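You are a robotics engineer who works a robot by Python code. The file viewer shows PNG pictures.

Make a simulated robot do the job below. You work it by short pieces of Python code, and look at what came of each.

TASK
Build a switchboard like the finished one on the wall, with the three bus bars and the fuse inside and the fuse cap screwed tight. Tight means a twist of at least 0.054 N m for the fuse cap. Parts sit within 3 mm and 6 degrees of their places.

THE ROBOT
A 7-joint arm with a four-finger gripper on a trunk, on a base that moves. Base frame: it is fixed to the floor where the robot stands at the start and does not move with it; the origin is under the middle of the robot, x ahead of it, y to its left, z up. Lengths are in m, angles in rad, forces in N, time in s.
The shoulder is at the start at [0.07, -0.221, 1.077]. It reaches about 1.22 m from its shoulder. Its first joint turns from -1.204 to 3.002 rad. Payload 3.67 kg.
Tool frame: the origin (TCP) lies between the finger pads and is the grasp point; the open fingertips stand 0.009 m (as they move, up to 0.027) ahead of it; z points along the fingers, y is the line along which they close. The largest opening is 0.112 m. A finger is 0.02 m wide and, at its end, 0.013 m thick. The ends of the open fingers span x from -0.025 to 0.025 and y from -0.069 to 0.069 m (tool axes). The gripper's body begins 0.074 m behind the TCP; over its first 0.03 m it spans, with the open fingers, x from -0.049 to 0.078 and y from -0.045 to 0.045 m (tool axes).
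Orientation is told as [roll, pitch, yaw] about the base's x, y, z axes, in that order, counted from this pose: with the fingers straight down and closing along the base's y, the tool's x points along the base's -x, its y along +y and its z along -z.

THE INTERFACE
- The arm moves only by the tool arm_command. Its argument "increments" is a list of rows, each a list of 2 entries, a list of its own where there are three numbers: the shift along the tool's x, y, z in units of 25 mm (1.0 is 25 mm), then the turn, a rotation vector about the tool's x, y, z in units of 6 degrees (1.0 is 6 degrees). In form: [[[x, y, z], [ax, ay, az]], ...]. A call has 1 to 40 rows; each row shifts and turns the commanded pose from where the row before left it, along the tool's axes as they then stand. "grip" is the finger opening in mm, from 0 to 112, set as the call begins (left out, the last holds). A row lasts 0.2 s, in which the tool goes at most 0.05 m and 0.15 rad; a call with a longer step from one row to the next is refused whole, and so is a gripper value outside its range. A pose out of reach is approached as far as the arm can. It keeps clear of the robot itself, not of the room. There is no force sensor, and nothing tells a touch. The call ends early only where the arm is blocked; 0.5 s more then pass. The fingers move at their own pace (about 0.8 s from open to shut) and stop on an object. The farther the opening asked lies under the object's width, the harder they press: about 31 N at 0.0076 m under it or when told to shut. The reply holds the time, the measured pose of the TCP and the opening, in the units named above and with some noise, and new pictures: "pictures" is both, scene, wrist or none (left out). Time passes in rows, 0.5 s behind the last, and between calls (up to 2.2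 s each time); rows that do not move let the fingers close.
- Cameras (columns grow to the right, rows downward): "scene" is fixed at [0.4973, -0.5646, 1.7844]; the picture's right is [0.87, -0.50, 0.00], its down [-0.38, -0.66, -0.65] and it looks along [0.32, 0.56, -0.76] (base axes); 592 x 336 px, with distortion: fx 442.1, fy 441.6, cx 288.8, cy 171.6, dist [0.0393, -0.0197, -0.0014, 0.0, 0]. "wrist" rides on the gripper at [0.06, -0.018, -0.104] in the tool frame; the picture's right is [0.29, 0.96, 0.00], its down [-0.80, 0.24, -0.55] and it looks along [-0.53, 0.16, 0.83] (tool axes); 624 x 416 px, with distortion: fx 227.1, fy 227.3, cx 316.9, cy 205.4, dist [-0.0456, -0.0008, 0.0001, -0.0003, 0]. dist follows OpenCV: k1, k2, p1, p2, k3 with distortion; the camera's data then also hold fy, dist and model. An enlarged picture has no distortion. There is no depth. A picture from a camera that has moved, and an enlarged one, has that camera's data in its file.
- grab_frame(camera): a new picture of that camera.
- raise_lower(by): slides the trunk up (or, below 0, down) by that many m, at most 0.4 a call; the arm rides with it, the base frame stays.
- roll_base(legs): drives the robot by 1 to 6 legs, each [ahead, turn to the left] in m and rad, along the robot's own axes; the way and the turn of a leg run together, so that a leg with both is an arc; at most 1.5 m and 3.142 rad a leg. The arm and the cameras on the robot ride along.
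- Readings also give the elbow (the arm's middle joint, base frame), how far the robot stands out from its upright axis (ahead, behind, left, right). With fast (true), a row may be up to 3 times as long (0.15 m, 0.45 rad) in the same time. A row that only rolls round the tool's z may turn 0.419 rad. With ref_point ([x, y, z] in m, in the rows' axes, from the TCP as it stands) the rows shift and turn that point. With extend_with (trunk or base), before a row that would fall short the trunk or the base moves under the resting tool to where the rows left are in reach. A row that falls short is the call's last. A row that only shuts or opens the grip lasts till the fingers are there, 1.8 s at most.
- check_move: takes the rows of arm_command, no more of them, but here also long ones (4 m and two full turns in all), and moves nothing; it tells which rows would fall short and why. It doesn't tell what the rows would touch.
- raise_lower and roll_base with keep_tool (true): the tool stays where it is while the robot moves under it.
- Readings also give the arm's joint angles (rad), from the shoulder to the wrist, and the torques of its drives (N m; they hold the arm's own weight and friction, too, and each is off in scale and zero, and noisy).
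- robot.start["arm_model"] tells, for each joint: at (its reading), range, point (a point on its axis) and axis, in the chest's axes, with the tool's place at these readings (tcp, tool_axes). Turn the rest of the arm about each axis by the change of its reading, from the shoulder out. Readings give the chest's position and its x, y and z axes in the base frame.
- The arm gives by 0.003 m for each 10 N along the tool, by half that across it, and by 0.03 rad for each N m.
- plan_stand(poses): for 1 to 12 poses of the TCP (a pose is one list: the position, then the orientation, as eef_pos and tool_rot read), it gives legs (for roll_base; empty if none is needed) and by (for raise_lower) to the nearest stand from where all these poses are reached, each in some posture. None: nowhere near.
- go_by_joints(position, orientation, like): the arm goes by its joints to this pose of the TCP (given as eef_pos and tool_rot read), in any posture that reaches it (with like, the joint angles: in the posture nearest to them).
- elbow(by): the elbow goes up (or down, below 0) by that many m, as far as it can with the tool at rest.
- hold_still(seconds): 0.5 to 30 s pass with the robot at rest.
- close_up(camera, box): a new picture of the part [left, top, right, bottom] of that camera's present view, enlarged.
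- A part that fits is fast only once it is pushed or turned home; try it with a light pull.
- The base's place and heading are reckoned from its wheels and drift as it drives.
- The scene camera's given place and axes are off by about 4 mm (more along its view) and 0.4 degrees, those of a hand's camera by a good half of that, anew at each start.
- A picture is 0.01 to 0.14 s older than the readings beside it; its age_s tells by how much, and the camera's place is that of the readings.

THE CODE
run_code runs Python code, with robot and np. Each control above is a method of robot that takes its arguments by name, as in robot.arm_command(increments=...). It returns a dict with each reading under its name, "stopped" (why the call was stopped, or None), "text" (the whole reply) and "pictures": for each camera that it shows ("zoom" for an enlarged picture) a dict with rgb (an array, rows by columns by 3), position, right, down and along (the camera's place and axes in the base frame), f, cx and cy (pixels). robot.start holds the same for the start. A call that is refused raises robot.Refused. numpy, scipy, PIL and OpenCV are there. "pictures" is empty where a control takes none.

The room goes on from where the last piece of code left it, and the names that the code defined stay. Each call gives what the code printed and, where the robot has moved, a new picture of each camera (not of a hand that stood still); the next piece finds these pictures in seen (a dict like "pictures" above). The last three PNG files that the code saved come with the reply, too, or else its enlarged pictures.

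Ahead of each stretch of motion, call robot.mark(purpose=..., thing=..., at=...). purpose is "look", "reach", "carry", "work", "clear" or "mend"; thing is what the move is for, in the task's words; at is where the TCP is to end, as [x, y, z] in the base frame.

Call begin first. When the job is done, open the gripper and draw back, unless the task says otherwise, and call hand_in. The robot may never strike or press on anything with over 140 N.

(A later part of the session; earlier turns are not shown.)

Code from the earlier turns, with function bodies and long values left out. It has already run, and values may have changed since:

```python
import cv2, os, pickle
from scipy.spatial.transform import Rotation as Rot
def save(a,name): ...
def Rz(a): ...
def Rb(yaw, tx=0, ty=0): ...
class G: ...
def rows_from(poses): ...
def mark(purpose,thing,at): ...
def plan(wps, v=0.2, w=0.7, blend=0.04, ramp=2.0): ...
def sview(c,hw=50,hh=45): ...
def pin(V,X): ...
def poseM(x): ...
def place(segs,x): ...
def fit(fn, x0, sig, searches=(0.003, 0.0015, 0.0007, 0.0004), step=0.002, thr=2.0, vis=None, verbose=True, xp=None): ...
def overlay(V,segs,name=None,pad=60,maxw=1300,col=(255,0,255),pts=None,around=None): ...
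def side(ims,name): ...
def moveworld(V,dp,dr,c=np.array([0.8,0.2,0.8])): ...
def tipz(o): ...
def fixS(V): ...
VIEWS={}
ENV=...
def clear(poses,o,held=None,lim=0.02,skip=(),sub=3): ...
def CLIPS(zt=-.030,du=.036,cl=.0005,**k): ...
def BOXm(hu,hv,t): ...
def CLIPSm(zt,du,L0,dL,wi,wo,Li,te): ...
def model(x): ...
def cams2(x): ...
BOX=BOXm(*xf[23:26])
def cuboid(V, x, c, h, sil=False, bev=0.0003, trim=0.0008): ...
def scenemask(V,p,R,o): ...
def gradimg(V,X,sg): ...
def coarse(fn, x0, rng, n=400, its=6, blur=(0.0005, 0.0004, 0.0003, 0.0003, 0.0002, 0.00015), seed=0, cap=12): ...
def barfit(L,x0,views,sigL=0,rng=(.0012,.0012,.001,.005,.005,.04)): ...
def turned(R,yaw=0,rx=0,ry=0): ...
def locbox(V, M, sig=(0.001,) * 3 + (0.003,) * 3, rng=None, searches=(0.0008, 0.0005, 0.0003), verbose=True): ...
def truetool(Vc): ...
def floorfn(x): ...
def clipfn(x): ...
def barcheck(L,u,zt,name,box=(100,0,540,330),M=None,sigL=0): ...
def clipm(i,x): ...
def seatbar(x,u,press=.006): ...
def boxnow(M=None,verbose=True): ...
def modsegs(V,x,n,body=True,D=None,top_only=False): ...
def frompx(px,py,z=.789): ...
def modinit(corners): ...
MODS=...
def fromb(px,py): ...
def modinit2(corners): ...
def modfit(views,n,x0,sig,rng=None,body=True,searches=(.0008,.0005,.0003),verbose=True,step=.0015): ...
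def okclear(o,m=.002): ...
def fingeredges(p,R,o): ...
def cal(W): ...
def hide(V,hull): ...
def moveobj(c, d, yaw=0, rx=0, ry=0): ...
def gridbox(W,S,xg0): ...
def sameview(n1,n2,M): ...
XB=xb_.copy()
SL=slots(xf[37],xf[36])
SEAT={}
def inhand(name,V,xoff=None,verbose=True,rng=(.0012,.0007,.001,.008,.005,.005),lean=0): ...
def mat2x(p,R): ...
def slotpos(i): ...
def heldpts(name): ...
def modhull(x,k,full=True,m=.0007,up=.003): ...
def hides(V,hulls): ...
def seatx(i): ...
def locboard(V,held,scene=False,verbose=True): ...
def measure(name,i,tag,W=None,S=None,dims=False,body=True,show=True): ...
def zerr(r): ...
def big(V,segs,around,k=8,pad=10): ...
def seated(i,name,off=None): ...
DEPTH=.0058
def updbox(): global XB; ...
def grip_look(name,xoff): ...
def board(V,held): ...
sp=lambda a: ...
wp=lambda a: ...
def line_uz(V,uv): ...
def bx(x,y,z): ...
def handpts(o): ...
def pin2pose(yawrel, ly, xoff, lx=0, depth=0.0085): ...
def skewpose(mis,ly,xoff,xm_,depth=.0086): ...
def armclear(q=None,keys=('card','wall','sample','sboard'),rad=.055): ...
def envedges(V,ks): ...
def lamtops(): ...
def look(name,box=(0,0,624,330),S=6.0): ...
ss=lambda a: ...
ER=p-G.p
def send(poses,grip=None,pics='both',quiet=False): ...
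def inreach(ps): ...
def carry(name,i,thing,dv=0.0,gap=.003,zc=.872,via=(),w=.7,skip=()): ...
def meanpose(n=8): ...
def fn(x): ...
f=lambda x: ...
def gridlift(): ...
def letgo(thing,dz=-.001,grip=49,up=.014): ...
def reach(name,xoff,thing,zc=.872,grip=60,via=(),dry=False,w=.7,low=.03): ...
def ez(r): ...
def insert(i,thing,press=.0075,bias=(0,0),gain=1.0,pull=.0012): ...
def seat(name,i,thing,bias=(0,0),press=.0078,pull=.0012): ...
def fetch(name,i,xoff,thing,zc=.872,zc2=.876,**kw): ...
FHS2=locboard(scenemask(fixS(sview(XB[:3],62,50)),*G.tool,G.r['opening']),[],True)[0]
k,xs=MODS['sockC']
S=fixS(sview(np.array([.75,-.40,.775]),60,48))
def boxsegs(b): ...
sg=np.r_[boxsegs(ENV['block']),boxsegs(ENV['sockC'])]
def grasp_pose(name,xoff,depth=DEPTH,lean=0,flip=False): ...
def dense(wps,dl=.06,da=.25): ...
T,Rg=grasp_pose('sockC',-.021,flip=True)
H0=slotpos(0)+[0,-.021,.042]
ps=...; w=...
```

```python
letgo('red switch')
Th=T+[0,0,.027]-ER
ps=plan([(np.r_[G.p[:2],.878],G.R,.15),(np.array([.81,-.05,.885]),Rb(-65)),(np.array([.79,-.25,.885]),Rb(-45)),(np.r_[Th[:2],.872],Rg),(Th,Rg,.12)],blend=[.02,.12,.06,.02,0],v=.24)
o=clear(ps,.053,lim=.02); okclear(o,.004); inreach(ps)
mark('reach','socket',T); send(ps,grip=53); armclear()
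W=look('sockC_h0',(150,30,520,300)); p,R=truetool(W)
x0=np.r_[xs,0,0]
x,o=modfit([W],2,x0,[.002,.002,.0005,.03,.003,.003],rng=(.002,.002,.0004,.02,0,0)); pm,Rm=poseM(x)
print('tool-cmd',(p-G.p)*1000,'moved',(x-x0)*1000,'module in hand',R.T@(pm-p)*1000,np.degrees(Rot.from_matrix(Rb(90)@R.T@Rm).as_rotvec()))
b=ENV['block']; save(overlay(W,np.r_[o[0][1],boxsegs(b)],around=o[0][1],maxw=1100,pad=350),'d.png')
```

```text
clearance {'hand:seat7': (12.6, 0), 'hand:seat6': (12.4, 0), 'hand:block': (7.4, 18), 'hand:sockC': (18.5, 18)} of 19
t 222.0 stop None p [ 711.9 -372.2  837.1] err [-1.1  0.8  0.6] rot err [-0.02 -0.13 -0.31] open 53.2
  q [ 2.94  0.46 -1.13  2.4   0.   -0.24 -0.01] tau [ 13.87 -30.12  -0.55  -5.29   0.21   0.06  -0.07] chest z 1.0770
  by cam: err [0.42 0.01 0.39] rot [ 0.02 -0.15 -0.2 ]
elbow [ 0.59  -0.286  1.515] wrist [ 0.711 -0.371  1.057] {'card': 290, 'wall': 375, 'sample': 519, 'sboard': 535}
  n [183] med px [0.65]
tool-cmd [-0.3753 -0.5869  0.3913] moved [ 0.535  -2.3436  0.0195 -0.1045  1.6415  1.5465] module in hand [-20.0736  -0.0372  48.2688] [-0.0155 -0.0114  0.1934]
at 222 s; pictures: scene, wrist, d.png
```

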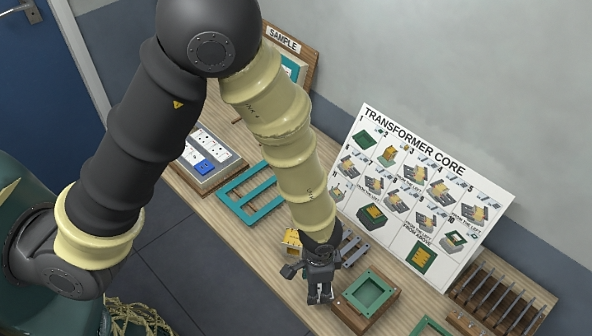

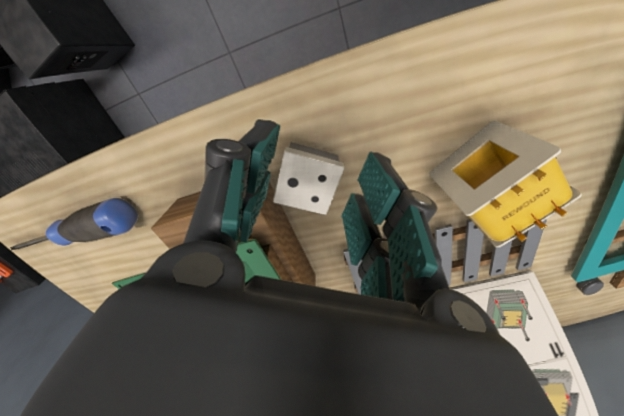

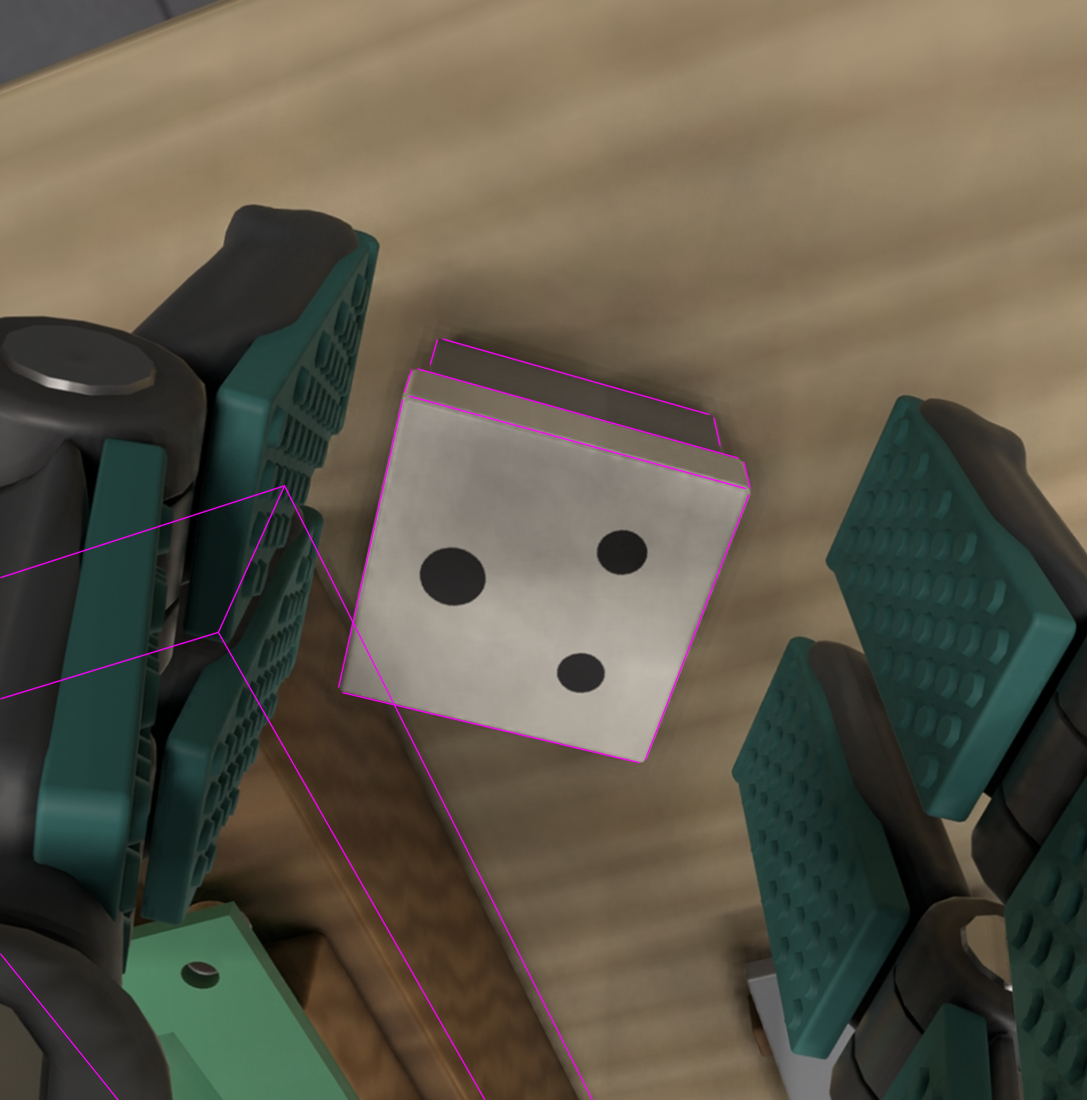

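```python
h=R.T@(pm-p); d=R@(h-np.array([-.0213,0,.0215])); print(d*1000)
Tg=G.p+d; mark('reach','socket',Tg)
r=send(plan([(Tg,G.R,.06)]),pics='wrist'); assert ez(r)<.0025
r=send([(G.p,G.R)],grip=0); assert .041<r['opening']<.0455
def grip_look(name,xoff,flip=False):
    W=look(name+'_g',(200,60,450,290)); k=MODS[name][0]; p,R=truetool(W); R9=Rb(90 if flip else -90)
    G.hp=np.array([xoff,.0003,.0215]); G.hR=R9.T; x0=mat2x(p+R@G.hp,R@G.hR)
    x,o=modfit([dict(W,mask=None)],k,x0,[.002,.0005,.001,.02,.01,.01],rng=(.0012,.0003,.0007,.008,.004,.004),searches=(.0005,.0003),verbose=False)
    pm,Rm=poseM(x); G.hp,G.hR=R.T@(pm-p),R.T@Rm
    print('in hand',np.round(G.hp*1000,2),np.round(np.degrees(Rot.from_matrix(R9@G.hR).as_rotvec()),2)); return overlay(*o[0],maxw=650,pad=140)
save(grip_look('sockC',-.0213,True),'d.png')
```

```text
[ -0.9579   0.6824 -26.7701]
t 223.2 stop None p [ 711.5 -371.7  809.9] err [-0.5  0.6  0.2] rot err [-0.05 -0.17 -0.31] open 53.2
  q [ 2.91  0.52 -1.12  2.4   0.   -0.18 -0.01] tau [ 14.79 -31.26  -0.42  -5.13   0.09   0.14  -0.2 ] chest z 1.0770
  by cam: err [-1.34  0.76  0.35] rot [ 0.01 -0.04 -0.29]
t 224.3 stop None p [ 711.6 -372.1  809.7] err [-0.4  0.2  0. ] rot err [-0.02 -0.13 -0.31] open 44.4
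  q [ 2.91  0.52 -1.12  2.4   0.   -0.18 -0.01] tau [ 13.57 -30.07  -0.47  -5.2    0.22   0.04  -0.06] chest z 1.0770
  by cam: err [-1.22  0.35  0.29] rot [ 0.03  0.   -0.28]
in hand [-21.35  -0.    22.15] [0.34 0.13 0.25]
at 224 s; pictures: scene, wrist, d.png
```

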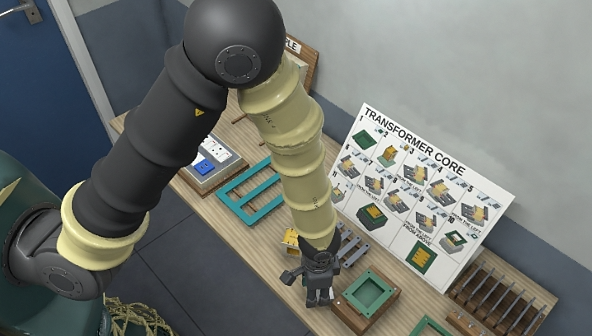

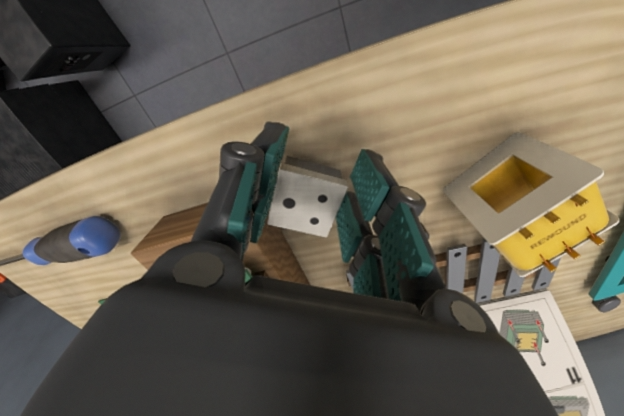

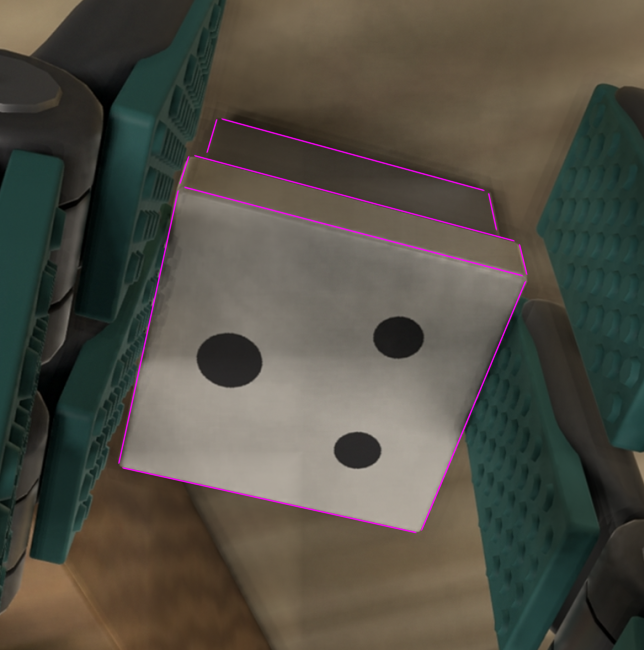

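```python
ims=[]
for nm in('usb_g','sockC_g','red_g'):
    V=VIEWS[nm]; p,R=truetool(V)
    sg=np.array([[[xx,s*.0221,z0_],[xx,s*.0221,z1_]] for s in(-1,1) for xx in(.025,.005) for z0_,z1_ in((.005,.0284),)]+[[[.005,s*.0221,.0284],[.025,s*.0221,.0284]] for s in(-1,1)])
    sg=sg@R.T+p
    ims.append(np.vstack([cv2.resize(overlay(V,sg,around=sg[[0,1]],maxw=520,pad=50),(420,520)),cv2.resize(overlay(V,sg,around=sg[[2,3]],maxw=520,pad=50),(420,520))]))
side(ims,'d.png')
```

```text
at 224 s; pictures: d.png
```

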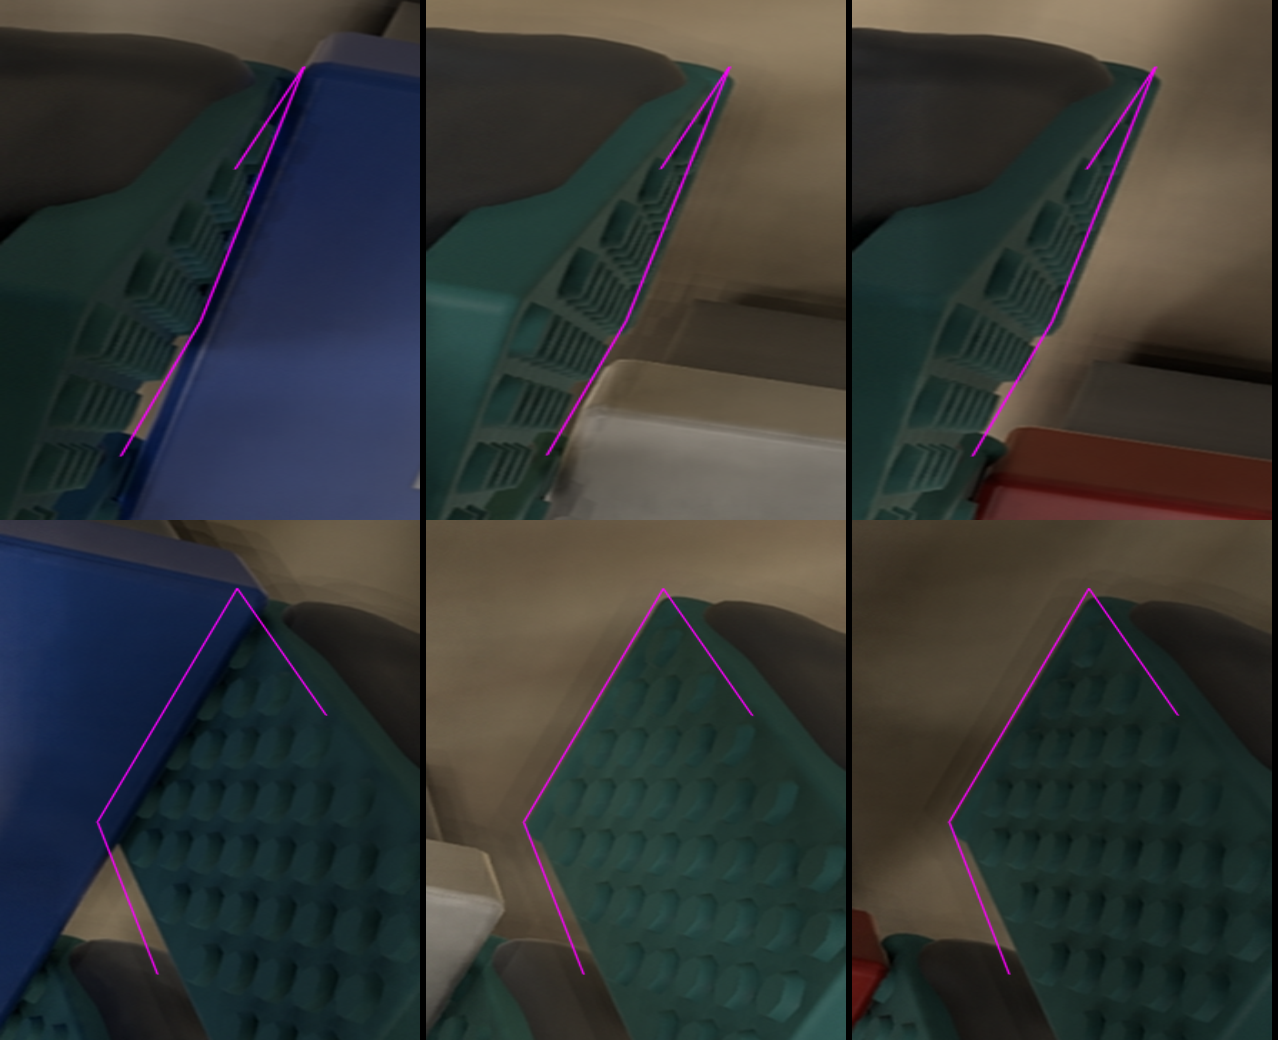

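```python
OFF=np.array([-.0007,.0005,.0004])
carry('sockC',0,'socket',dv=.0012,zc=.888,via=[(np.array([.79,-.25,.897]),Rb(-10)),(np.array([.82,-.05,.897]),Rb(30))])
x=measure('sockC',0,'sockC_h'); armclear()
```

```text
clearance {'hand:block': (4.9, 0), 'held:table': (2.7, 0), 'held:block': (4.8, 0), 'held:seat1': (2.8, 22), 'held:box': (2.6, 22)} of 23
t 229.3 stop None p [815.1 252.6 859. ] err [-1.5  1.3  1.8] rot err [ 0.05 -0.27 -0.31] open 44.4
  q [ 2.52  0.06  0.2   2.04 -0.35 -0.52 -0.56] tau [43.33 -1.21  2.5  -9.54  0.26  0.17 -0.1 ] chest z 1.0790
  by cam: err [-1.58 -0.38  1.33] rot [-0.02 -0.39 -0.27]
hand cam shift [ 0.46  2.7  -0.39] [ 0.05 -0.07  0.07] n [89, 155] med [0.1, 0.91]
scene cam shift [0.06 0.09 0.  ] [0.   0.   0.02] n [195, 246] med [0.07, 0.43]
  n [273, 117] med px [0.62, 0.58]
tool-cmd [-1.91  1.74  0.94] [ 0.03 -0.47 -0.2 ] in hand [-21.45   0.01  22.55]
top-slot [-0.98  2.53 21.15] foot [-0.8   2.6   3.16] yaw,rx,ry [ 0.12  0.14 -0.35]
elbow [0.654 0.036 1.48 ] wrist [0.814 0.253 1.081] {'card': 437, 'wall': 272, 'sample': 223, 'sboard': 272}
at 229 s; pictures: scene, wrist, a.png
```

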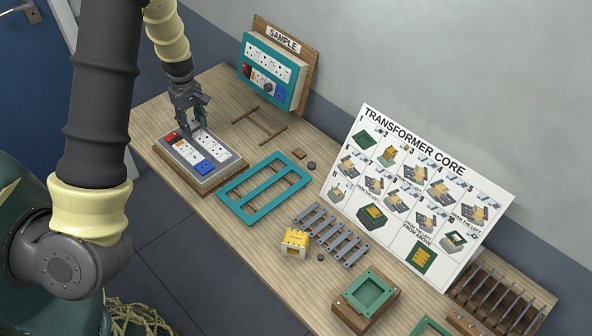

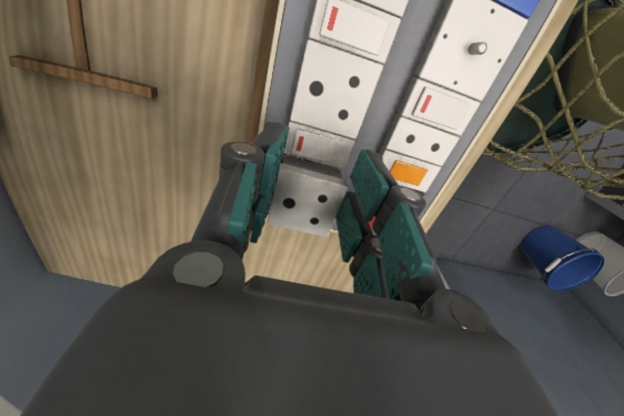

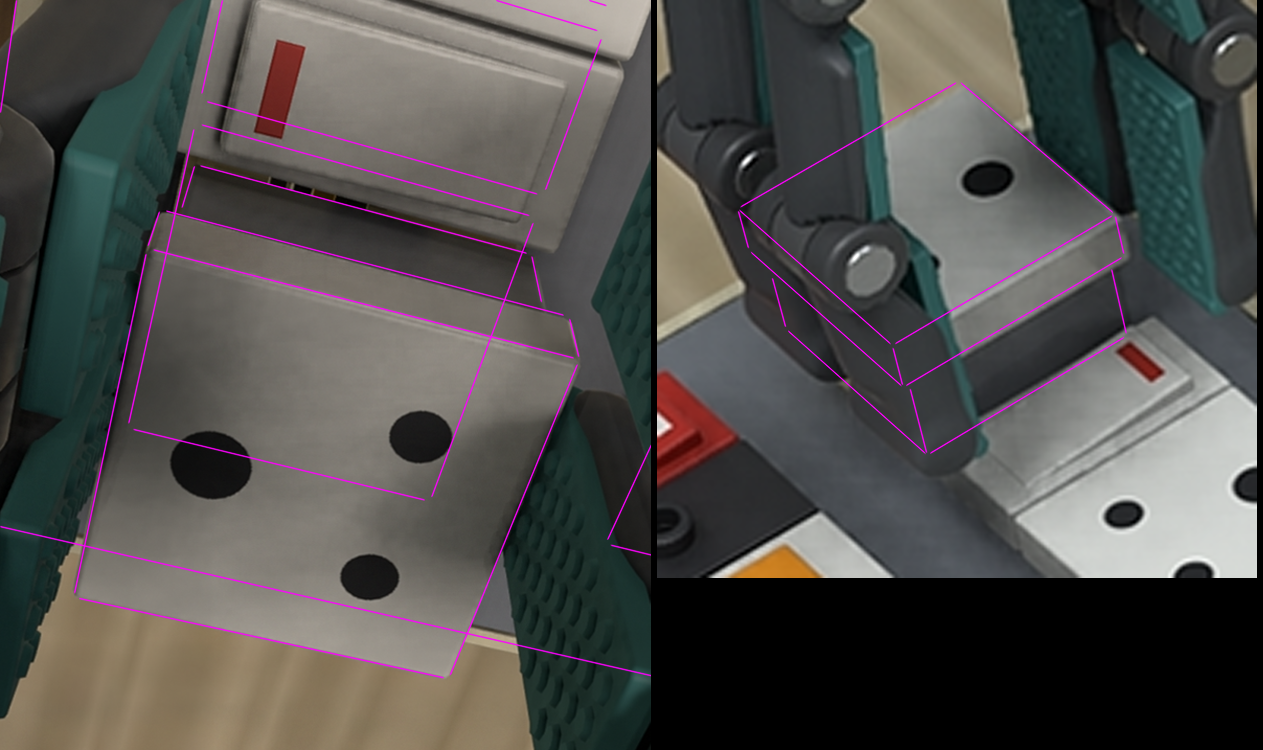

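```python
def locw(W,held,seeds=2,rim=True,verbose=True,skip=()):
    sg=[]
    for j in SEAT:
        if j in skip: continue
        xs=seatx(j); sg+=list(place(np.array(modsegs(W,xs,SL[j][2],False,top_only=True)),xs))
    sg=np.array(sg)
    if rim: sg=np.r_[sg,place(BOX[:4],XB)]
    uv,d=pin(W,sg.reshape(-1,3)); sg=sg[d.reshape(-1,2).min(1)>.03]
    cc_=W['position']+W['along']*.1; Wm=hides(W,held); f=lambda x:[(moveworld(Wm,x[:3],x[3:6],cc_),sg)]; best=None
    for seed in range(seeds):
        x=coarse(lambda x:[(Wm,(sg-cc_-x[:3])@Rot.from_rotvec(x[3:6]).as_matrix()+cc_)],np.zeros(6),[.0012]*3+[.002]*3,seed=seed,n=800)
        x=fit(f,x,[.002]*3+[.002]*3,searches=(.0005,.0003),step=.0015,xp=np.zeros(6),verbose=False); sc=np.sum(np.abs(fit.rs[0])<1.5)
        if verbose: print('locw',np.round(x*1000,2),sc,len(fit.rs[0]),round(float(np.median(np.abs(fit.rs[0]))),2))
        if best is None or sc>best[0]: best=(sc,x)
    return dict(f(best[1])[0][0],mask=W['mask']),[(Wm['mask'],sg)]
_locboard=locboard
def locboard(V,held,scene=False,verbose=True):
    return _locboard(V,held,True,verbose) if scene else locw(V,held,verbose=verbose)
x=measure('sockC',0,'sockC_h')
```

```text
locw [ 0.46  0.79 -0.42  1.97 -1.04  0.54] 502 667 0.66
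locw [ 0.46  0.79 -0.42  1.95 -1.05  0.54] 504 667 0.66
scene cam shift [0.06 0.09 0.  ] [0.   0.   0.02] n [195, 244] med [0.07, 0.42]
  n [284, 130] med px [0.68, 0.48]
tool-cmd [-1.9  -0.15  0.92] [ 0.09 -0.45 -0.24] in hand [-21.36   0.02  22.24]
top-slot [-0.95  0.57 21.47] foot [-0.71  0.69  3.47] yaw,rx,ry [-0.18  0.23 -0.5 ]
at 229 s; pictures: a.png
```

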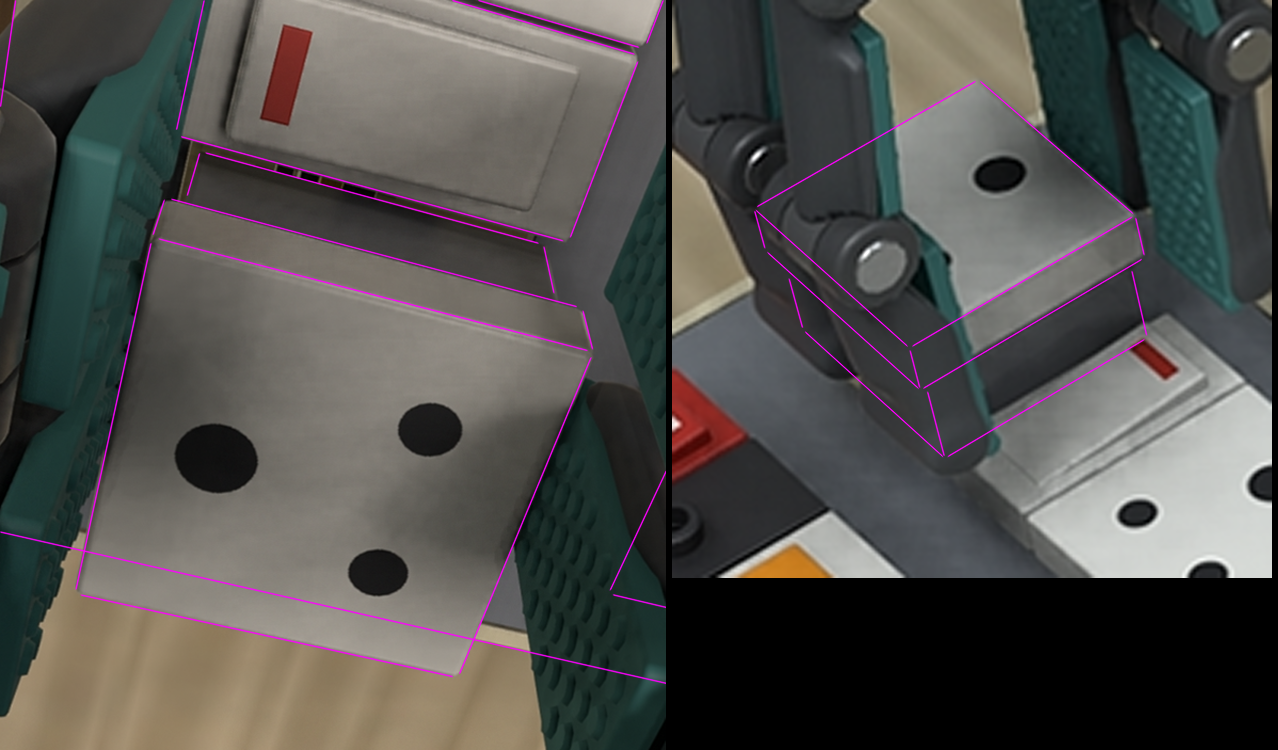

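```python
x=G.x; d=np.r_[(slotpos(0)-G.foot)[:2],0]; gap=G.foot[2]-XB[2]; eh=ez(G.r)
pn,Rn=moveobj(G.foot,d,XB[3]-x[3]); zs=pn[2]-gap-.018
mark('work','socket',np.r_[pn[:2],zs+.0076])
r=send([(pn-[0,0,z],Rn) for z in(.002,gap-.0008,gap+.002,gap+.006,gap+.018-.0076)],pics='wrist'); print('lag',(ez(r)-eh)*1000)
x=measure('sockC',0,'sockC_mid',body=False)
```

```text
t 230.6 stop None p [816.5 251.3 843.2] err [-0.8  0.6 -0.2] rot err [ 0.05 -0.27  0.08] open 44.4
  q [ 2.49  0.06  0.19  2.03 -0.36 -0.5  -0.56] tau [43.59 -0.12  2.25 -9.7   0.09  0.13 -0.07] chest z 1.0790
  by cam: err [-0.39  0.16  0.33] rot [-0.03 -0.26  0.09]
lag -1.465901389134494
locw [ 0.13  0.36  0.47  4.94 -0.65 -0.4 ] 457 640 0.76
locw [ 0.13  0.36  0.47  4.94 -0.69 -0.4 ] 457 638 0.76
scene cam shift [0.07 0.09 0.  ] [0.   0.   0.02] n [192, 239] med [0.08, 0.42]
  n [167, 79] med px [0.36, 0.18]
tool-cmd [-1.04  0.02  0.84] [ 0.26 -0.29  0.07] in hand [-21.14   0.02  21.97]
top-slot [ 0.43 -0.08  7.84] foot [  0.64   0.07 -10.15] yaw,rx,ry [ 0.08  0.3  -0.42]
at 231 s; pictures: scene, wrist, a.png
```

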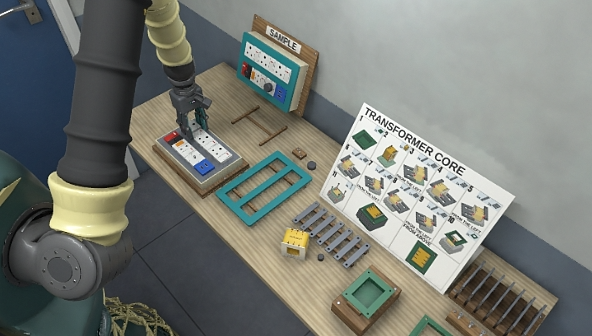

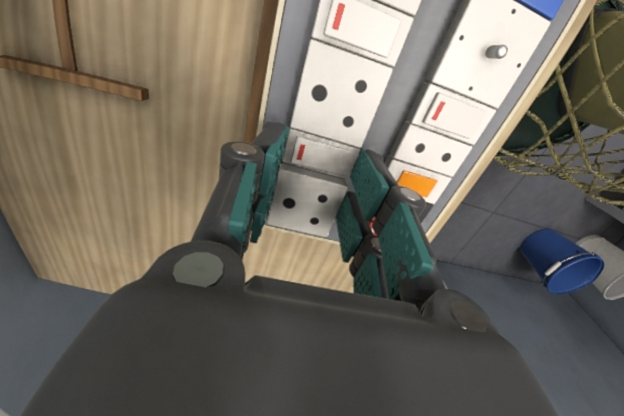

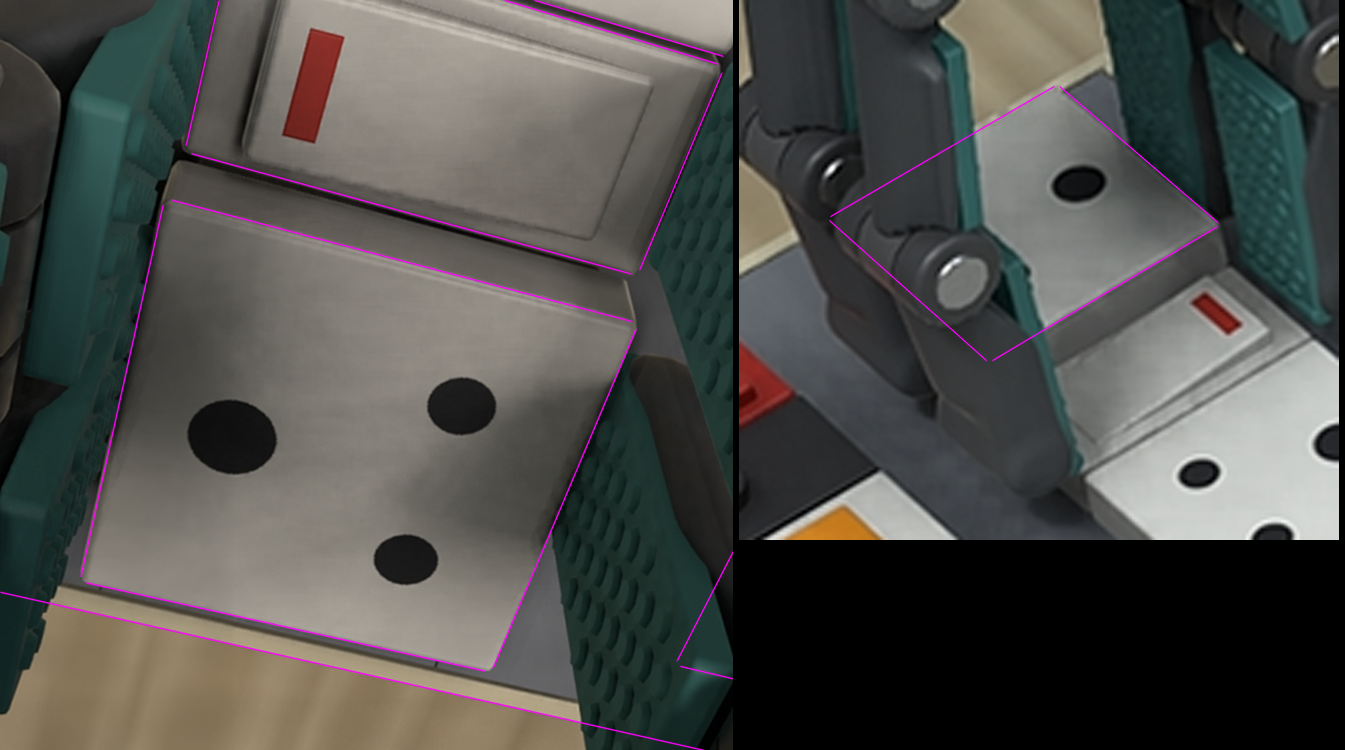

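```python
p0=G.p.copy(); dv=Rz(XB[3])@[0,.0268,0]; Tn=p0+dv+[-.0002,0,-.0063]
mark('reach','socket',Tn)
ps=[(p0,G.R)]+plan([(p0+dv,G.R,.07),(Tn,G.R,.04)],blend=[.002,0])
r=send(ps,grip=50)
W=look('sockC_re',(110,0,520,300)); Wc,B=locboard(W,[modhull(np.r_[slotpos(0),XB[3]],2,False,.003)]); p,R=truetool(Wc)
x0=np.r_[slotpos(0)+[0,0,.001],XB[3],0,0]; e=np.array(modsegs(Wc,x0,2,False,top_only=True)); fn=lambda x:[(dict(Wc,mask=None),place(e,x))]
x=coarse(fn,x0,[.0003,.0003,.003,.003,0,0]); x=fit(fn,x,[.0005,.0005,.002,.005,.01,.01],searches=(.0005,.0003),step=.001)
print('top-slot',(x[:3]-slotpos(0))*1000,np.degrees(x[3:]),'in hand',R.T@(x[:3]-p)*1000,'tool-cmd',(p-G.p)*1000)
save(overlay(Wc,np.r_[place(e,x),B[0][1]],around=place(e,x),pad=200,maxw=900),'d.png')
```

```text
t 232.7 stop None p [817.1 278.9 837.5] err [-0.3  1.5  0.4] rot err [ 0.05 -0.27  0.08] open 49.3
  q [ 2.46  0.03  0.22  1.99 -0.34 -0.52 -0.55] tau [44.43  1.4   2.55 -9.2   0.19  0.19 -0.04] chest z 1.0790
  by cam: err [0.77 0.25 1.61] rot [-0.03 -0.31  0.14]
locw [-1.08  0.6  -0.83  2.51 -3.66 -0.03] 417 564 0.72
locw [-1.08  0.6  -0.83  2.51 -3.65 -0.04] 417 564 0.72
  n [168] med px [0.14]
top-slot [ 0.5818 -0.4261  0.6008] [-0.5261 -0.119  -0.0785] in hand [ 6.2274 -0.2342 22.931 ] tool-cmd [-1.0461  0.3015  0.7986]
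at 233 s; pictures: scene, wrist, d.png
```

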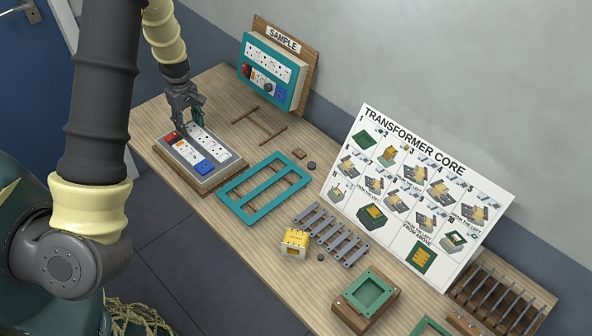

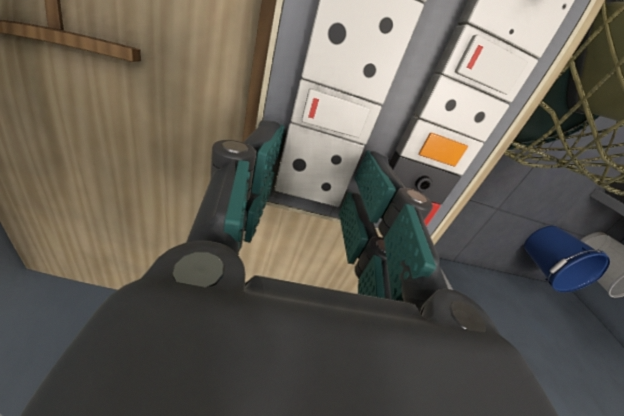

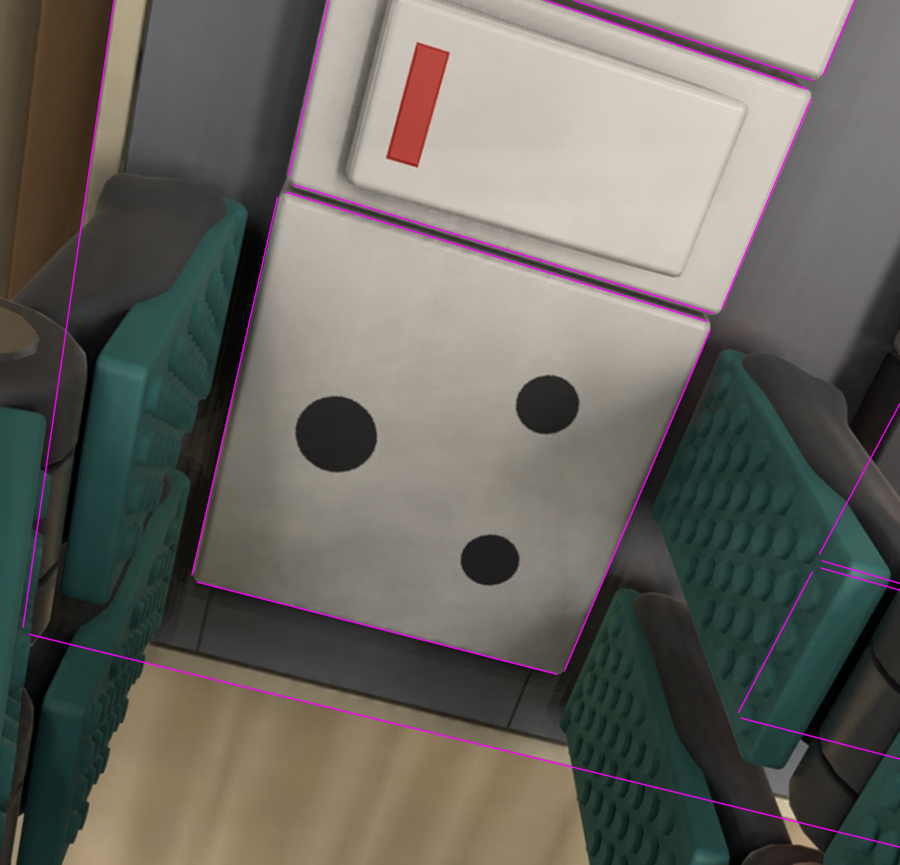

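```python
z0=.0006; xy=G.p[:2]+[.0001,0]; zg=G.p[2]-.0008
mark('work','socket',np.r_[xy,zg-.001])
r=send([(np.r_[xy,zg],G.R)]*2,grip=0,pics='wrist'); assert .041<r['opening']<.0455
W=look('sockC_g2',(200,60,450,290)); grip_look('sockC',.006,True)
zs=zg-.001
r=send([(np.r_[xy,z],G.R) for z in(zs-.002,zs-.0055,zs-.008)],pics='wrist'); zp=G.p[2]+ez(r); print('press lag',(ez(r)-z0)*1000)
zs=min(zs,zp-z0+.0004)
r=send([(np.r_[xy,z],G.R) for z in(zs-.003,zs+.0011)]); print('pull lag',(ez(r)-z0)*1000,'rise',(G.p[2]+ez(r)-zp)*1000)
hp=G.hp.copy(); x=measure('sockC',0,'sockC_in',body=False); p,R=G.tool; print('by hand',(p+R@hp-slotpos(0))[2]*1000+.4); S=gridlift()
```

```text
t 233.7 stop None p [817.1 279.2 837.4] err [-0.4  1.8  1.1] rot err [ 0.05 -0.27 -0.03] open 44.4
  q [ 2.46  0.03  0.22  1.99 -0.34 -0.51 -0.55] tau [44.52  0.7   2.11 -9.81  0.03  0.03 -0.02] chest z 1.0790
  by cam: err [0.62 0.57 2.38] rot [-0.05 -0.33  0.11]
in hand [ 6.71 -0.09 22.87] [ 0.19  0.15 -0.19]
t 234.5 stop None p [817.1 279.3 837.3] err [-0.4  1.9 10. ] rot err [-0.01 -0.27  0.03] open 44.4
  q [ 2.46  0.03  0.22  1.98 -0.34 -0.52 -0.55] tau [29.16 -0.26  0.54 -5.63  0.14  0.88 -0.06] chest z 1.0788
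  by cam: err [ 0.63  0.67 11.2 ] rot [-0.12 -0.37  0.1 ]
press lag 10.014684910633887
t 235.2 stop None p [817.1 279.3 837.4] err [-0.4  1.9  1. ] rot err [ 0.05 -0.27  0.03] open 44.4
  q [ 2.46  0.03  0.22  1.99 -0.34 -0.52 -0.55] tau [44.99  1.47  1.67 -9.72  0.01  0.22 -0.17] chest z 1.0778
  by cam: err [0.71 0.53 2.27] rot [-0.06 -0.33  0.11]
pull lag 1.0484827647490487 rise 0.13379785411515854
locw [-1.56  1.04 -1.46  1.29 -2.81  1.09] 446 556 0.61
locw [-1.56  1.04 -1.46  1.29 -2.81  1.09] 445 556 0.61
scene cam shift [-0.09  0.19  0.  ] [0.   0.   0.05] n [202, 245] med [0.18, 0.46]
  n [167, 107] med px [0.43, 0.07]
tool-cmd [-1.61  1.    0.82] [ 0.02 -0.49  0.17] in hand [ 6.73 -0.15 22.83]
top-slot [ 0.02 -0.27  0.04] foot [  0.2   -0.33 -17.96] yaw,rx,ry [-0.05 -0.12 -0.35]
by hand 0.3977453728191579
apparent lift {'rim': np.float64(-0.04), 'gridwin': np.float64(-0.04), 'tops': np.float64(0.26)}
at 235 s; pictures: scene, wrist, a.png
```

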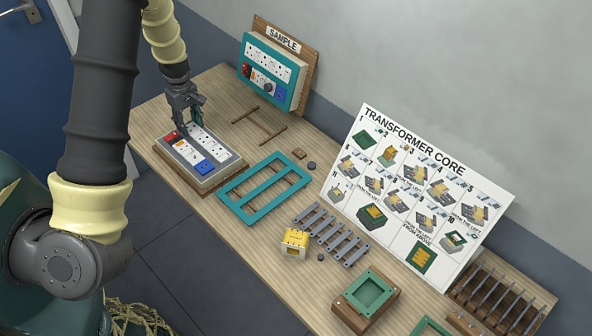

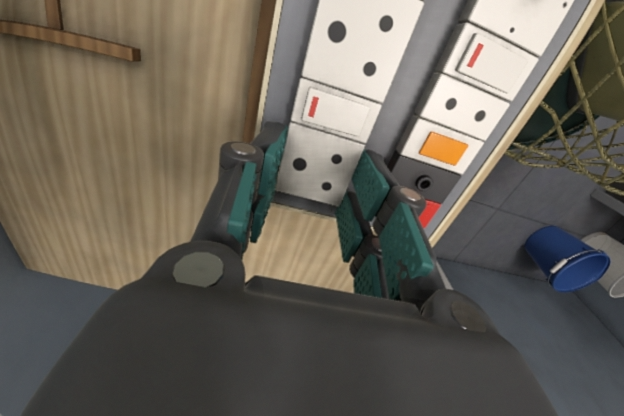

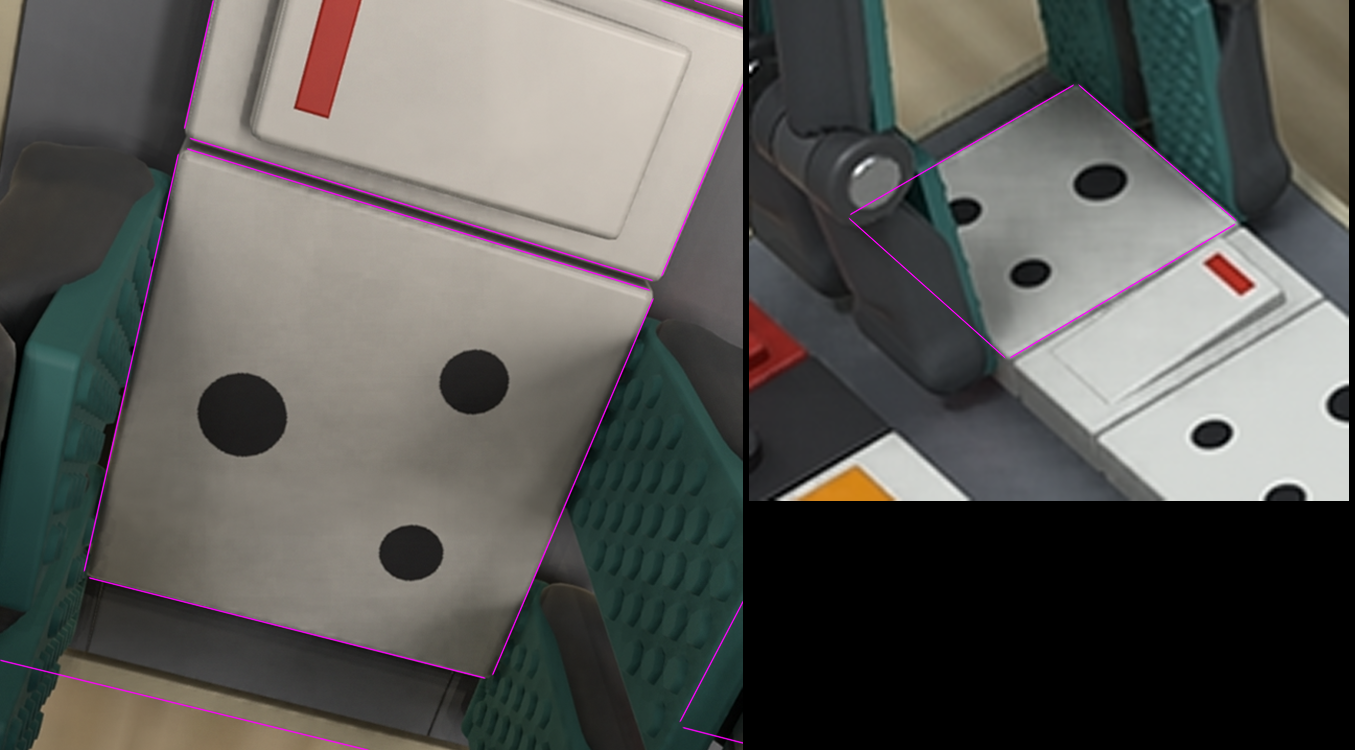

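```python
r=send([(np.r_[xy,.8384],G.R)]); print('rise',(G.p[2]+ez(r)-zp)*1000)
x=measure('sockC',0,'sockC_in',body=False); p,R=G.tool; print('by hand',(p+R@hp-slotpos(0))[2]*1000+.4); S=gridlift()
```

```text
t 235.8 stop None p [817.3 278.6 837.8] err [-0.1  1.1 -0.6] rot err [ 0.22 -0.27 -0.03] open 44.4
  q [ 2.47  0.03  0.22  1.99 -0.34 -0.51 -0.55] tau [ 46.34   1.36   2.48 -10.23  -0.03   0.08  -0.15] chest z 1.0781
  by cam: err [-0.64 -0.19 -0.93] rot [ 0.16 -0.32 -0.07]
rise -0.253005590974964
locw [-0.22  1.72 -0.08 -0.31 -3.73  4.34] 362 508 0.81
locw [-0.22  1.64  0.39  0.95 -7.18  3.89] 373 516 0.75
scene cam shift [-0.34  0.26  0.  ] [0.   0.   0.12] n [202, 247] med [0.31, 0.55]
  n [167, 107] med px [0.35, 0.36]
tool-cmd [-1.54  0.86 -0.53] [ 0.22 -0.73  0.15] in hand [ 6.7  -0.13 22.89]
top-slot [ 0.16 -0.29  0.63] foot [  0.4   -0.24 -17.37] yaw,rx,ry [-0.06  0.11 -0.48]
by hand 1.0455029590283211
apparent lift {'rim': np.float64(0.03), 'gridwin': np.float64(0.83), 'tops': np.float64(1.26)}
at 236 s; pictures: scene, wrist, a.png
```

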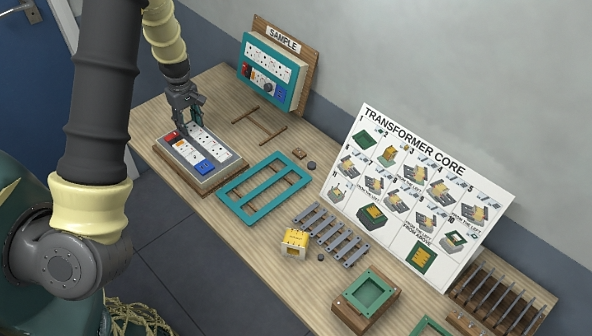

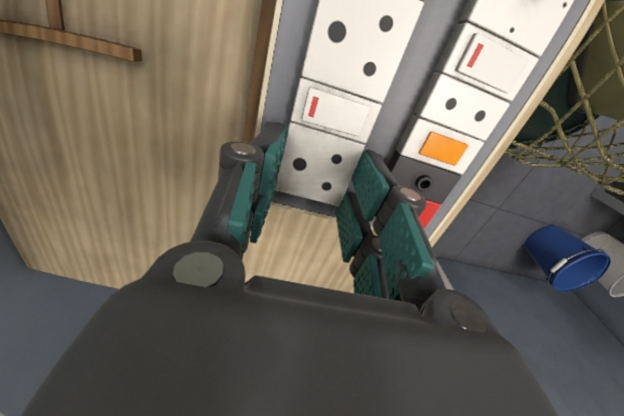

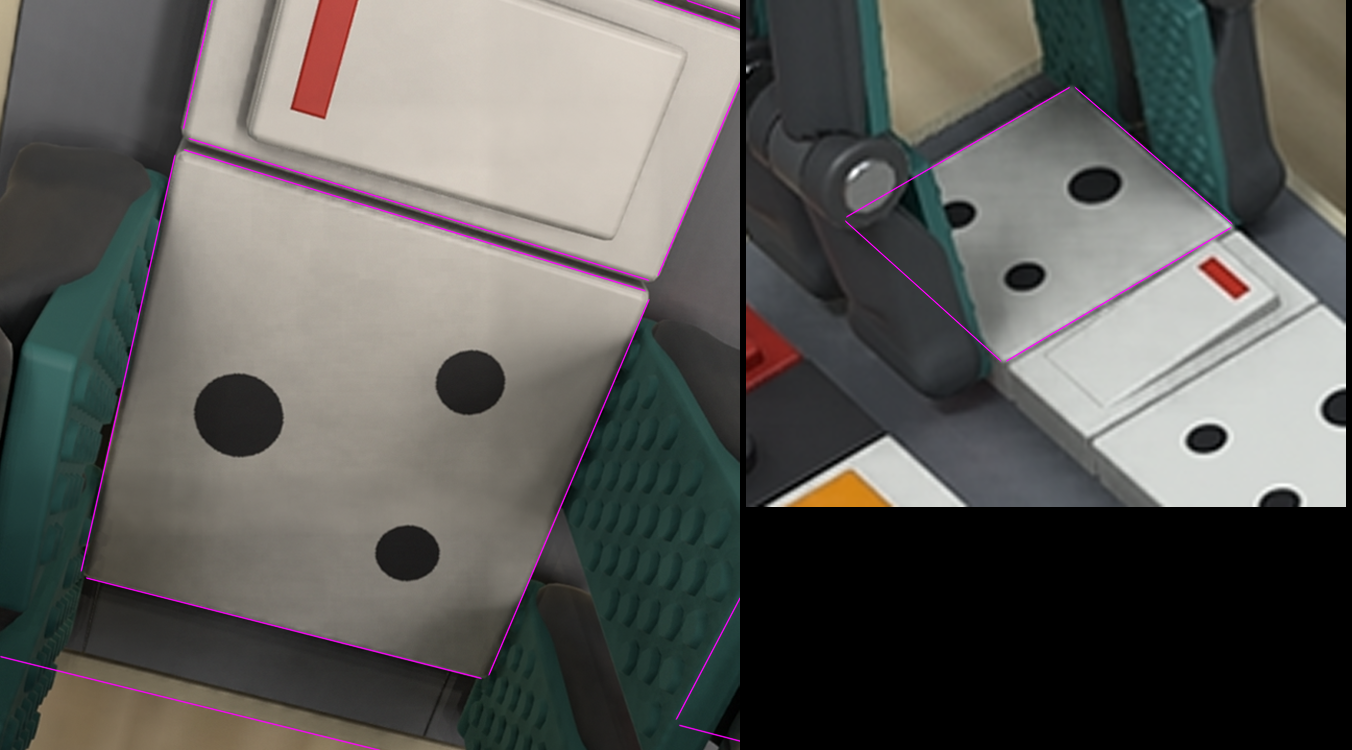

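```python
def corners(S,name='d.png'):
    save(np.hstack([overlay(S,np.zeros((1,2,3))+c,around=np.array([c,c]),pad=60,maxw=450) for c in XB[:3]+np.array([[-.075,-.115,0],[.075,-.115,0],[-.075,.115,0],[-.075,0,0]])]),name)
corners(S); S_lift=S
c0=XB[:3].copy(); B=board(S,[])
for nm,m,M in(('rim',B[0][0],place(BOX[:4],XB)),('tops',B[1][0],B[1][1])):
    x=fit(lambda x:[(dict(S,mask=m),(M-c0)@Rot.from_rotvec([x[1],x[2],0]).as_matrix().T+c0+[0,0,x[0]])],np.zeros(3),[.002,.02,.02],searches=(.0012,.0008,.0005),step=.003); print(nm,np.round(x*1000,2))
for nm in('sockC_re','sockC_g2','sockC_in'):
    W=VIEWS[nm]; W1,_=locw(W,[modhull(np.r_[slotpos(0),XB[3]],2,False,.003)],rim=False,seeds=1,verbose=False)
    e=place(BOX[:4],XB); out=[]
    for j in range(4):
        try:
            x=fit(lambda x:[(W1,e[j:j+1]+[0,0,x[0]])],np.zeros(1),[.003],searches=(.0012,.0006,.0003),step=.002,verbose=False); out.append((round(x[0]*1000,2),len(fit.rs[0])))
        except Exception as ex: out.append(None)
    print(nm,out)
```

```text
n [220] med px [0.18]
rim [ 0.05  0.81 -0.23]
  n [261] med px [0.34]
tops [ 1.18 12.33 -3.92]
sockC_re [(np.float64(-0.3), 41), (np.float64(-1.89), 29), (np.float64(0.0), 0), (np.float64(-0.91), 26)]
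sockC_g2 [(np.float64(0.01), 4), (np.float64(-2.71), 17), (np.float64(0.0), 0), (np.float64(-0.31), 23)]
sockC_in [(np.float64(-0.65), 42), (np.float64(-3.4), 31), (np.float64(0.0), 0), (np.float64(-0.91), 23)]
at 236 s; pictures: d.png
```

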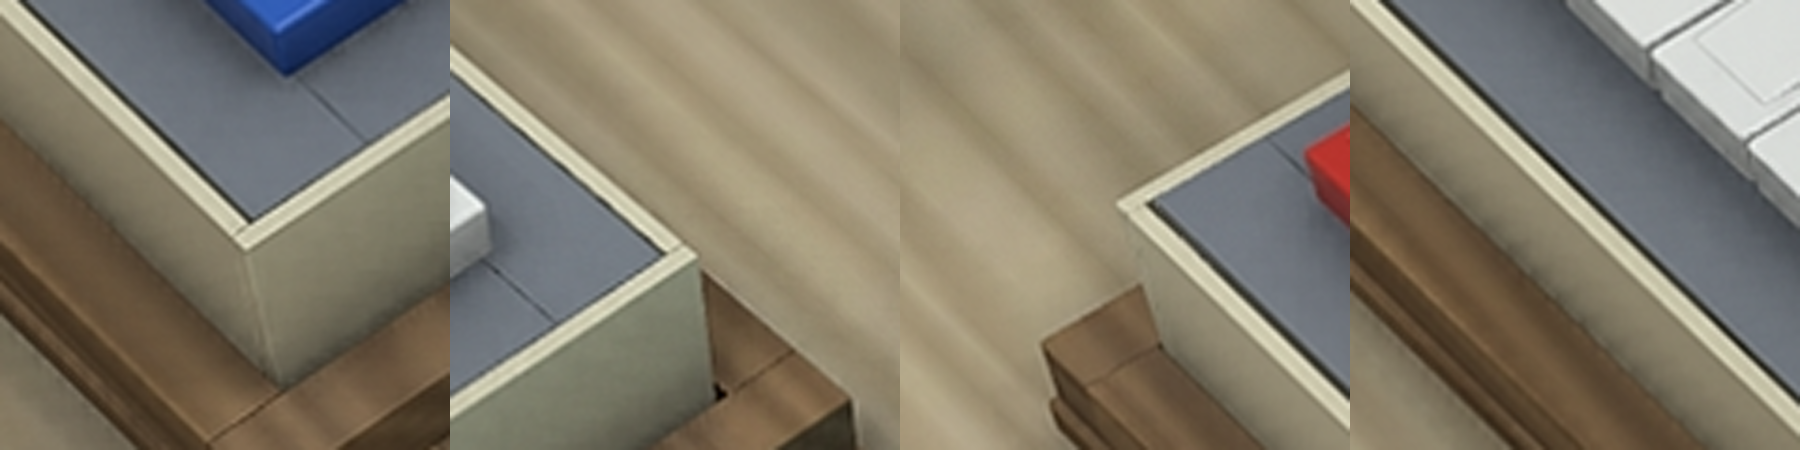

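```python
def patch(V,c,n=64,mm=.25e-3):
    g=(np.arange(n)-n/2)*mm; P=np.stack(np.meshgrid(g,g,indexing='ij'),-1); P=np.concatenate([P,np.zeros((n,n,1))],-1)+c
    uv=pin(V,P.reshape(-1,3))[0].reshape(n,n,2).astype(np.float32)
    return cv2.remap(V['rgb'].astype(np.float32).mean(2),uv[...,0],uv[...,1],cv2.INTER_CUBIC)
def shift(A,B_,c,n=64):
    a,b=patch(A,c,n),patch(B_,c,n); a=(a-a.mean())/a.std(); b=(b-b.mean())/b.std(); M=np.eye(2,3,dtype=np.float32)
    cc,M=cv2.findTransformECC(a,b,M,cv2.MOTION_TRANSLATION,(3,100,1e-6),None,5); return np.array([M[1,2],M[0,2]])*.25,cc
ref=dict(FHS2); ref.update({k:S[k] for k in('position','right','down','along')}) if FHS2['rgb'].shape==S['rgb'].shape else None
print(FHS2['rgb'].shape,S['rgb'].shape,FHS2['cx'],S['cx'],FHS2['cy'],S['cy'])
pts={'rim NR':XB[:3]+[-.076,-.12,0],'rim FR':XB[:3]+[.076,-.12,0],'usb corner':slotpos(12)+[-.022,-.022,0],'usb port':slotpos(12)+[.006,.004,0],'swA mark':slotpos(5)+[.012,0,.002],'sockA hole':slotpos(4)+[.011,0,0],'dim dot':slotpos(11)+[-.017,0,0],'pin2 hole':slotpos(9)+[-.0095,0,0],'swD mark':slotpos(10)+[.012,0,.002],'ind':slotpos(8)+[-.012,-.004,.001]}
for k_,c in pts.items():
    try: print(k_,*[np.round(v,2) for v in shift(FHS2,S,c)])
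    except Exception as e: print(k_,'fail')
```

```text
(602, 751, 3) (602, 751, 3) 924.0 924.0 442.0 442.0
rim NR [0.1 0. ] 0.99
rim FR [ 0.1  -0.16] 0.99
usb corner [ 0.23 -0.35] 1.0
usb port [ 0.3  -0.34] 1.0
swA mark [ 0.24 -0.6 ] 1.0
sockA hole [ 0.41 -0.49] 1.0
dim dot [ 0.46 -0.13] 1.0
pin2 hole [0.74 0.04] 1.0
swD mark [ 0.64 -0.13] 1.0
ind [0.89 0.14] 0.99
at 236 s; pictures: none, as the robot has not moved
```

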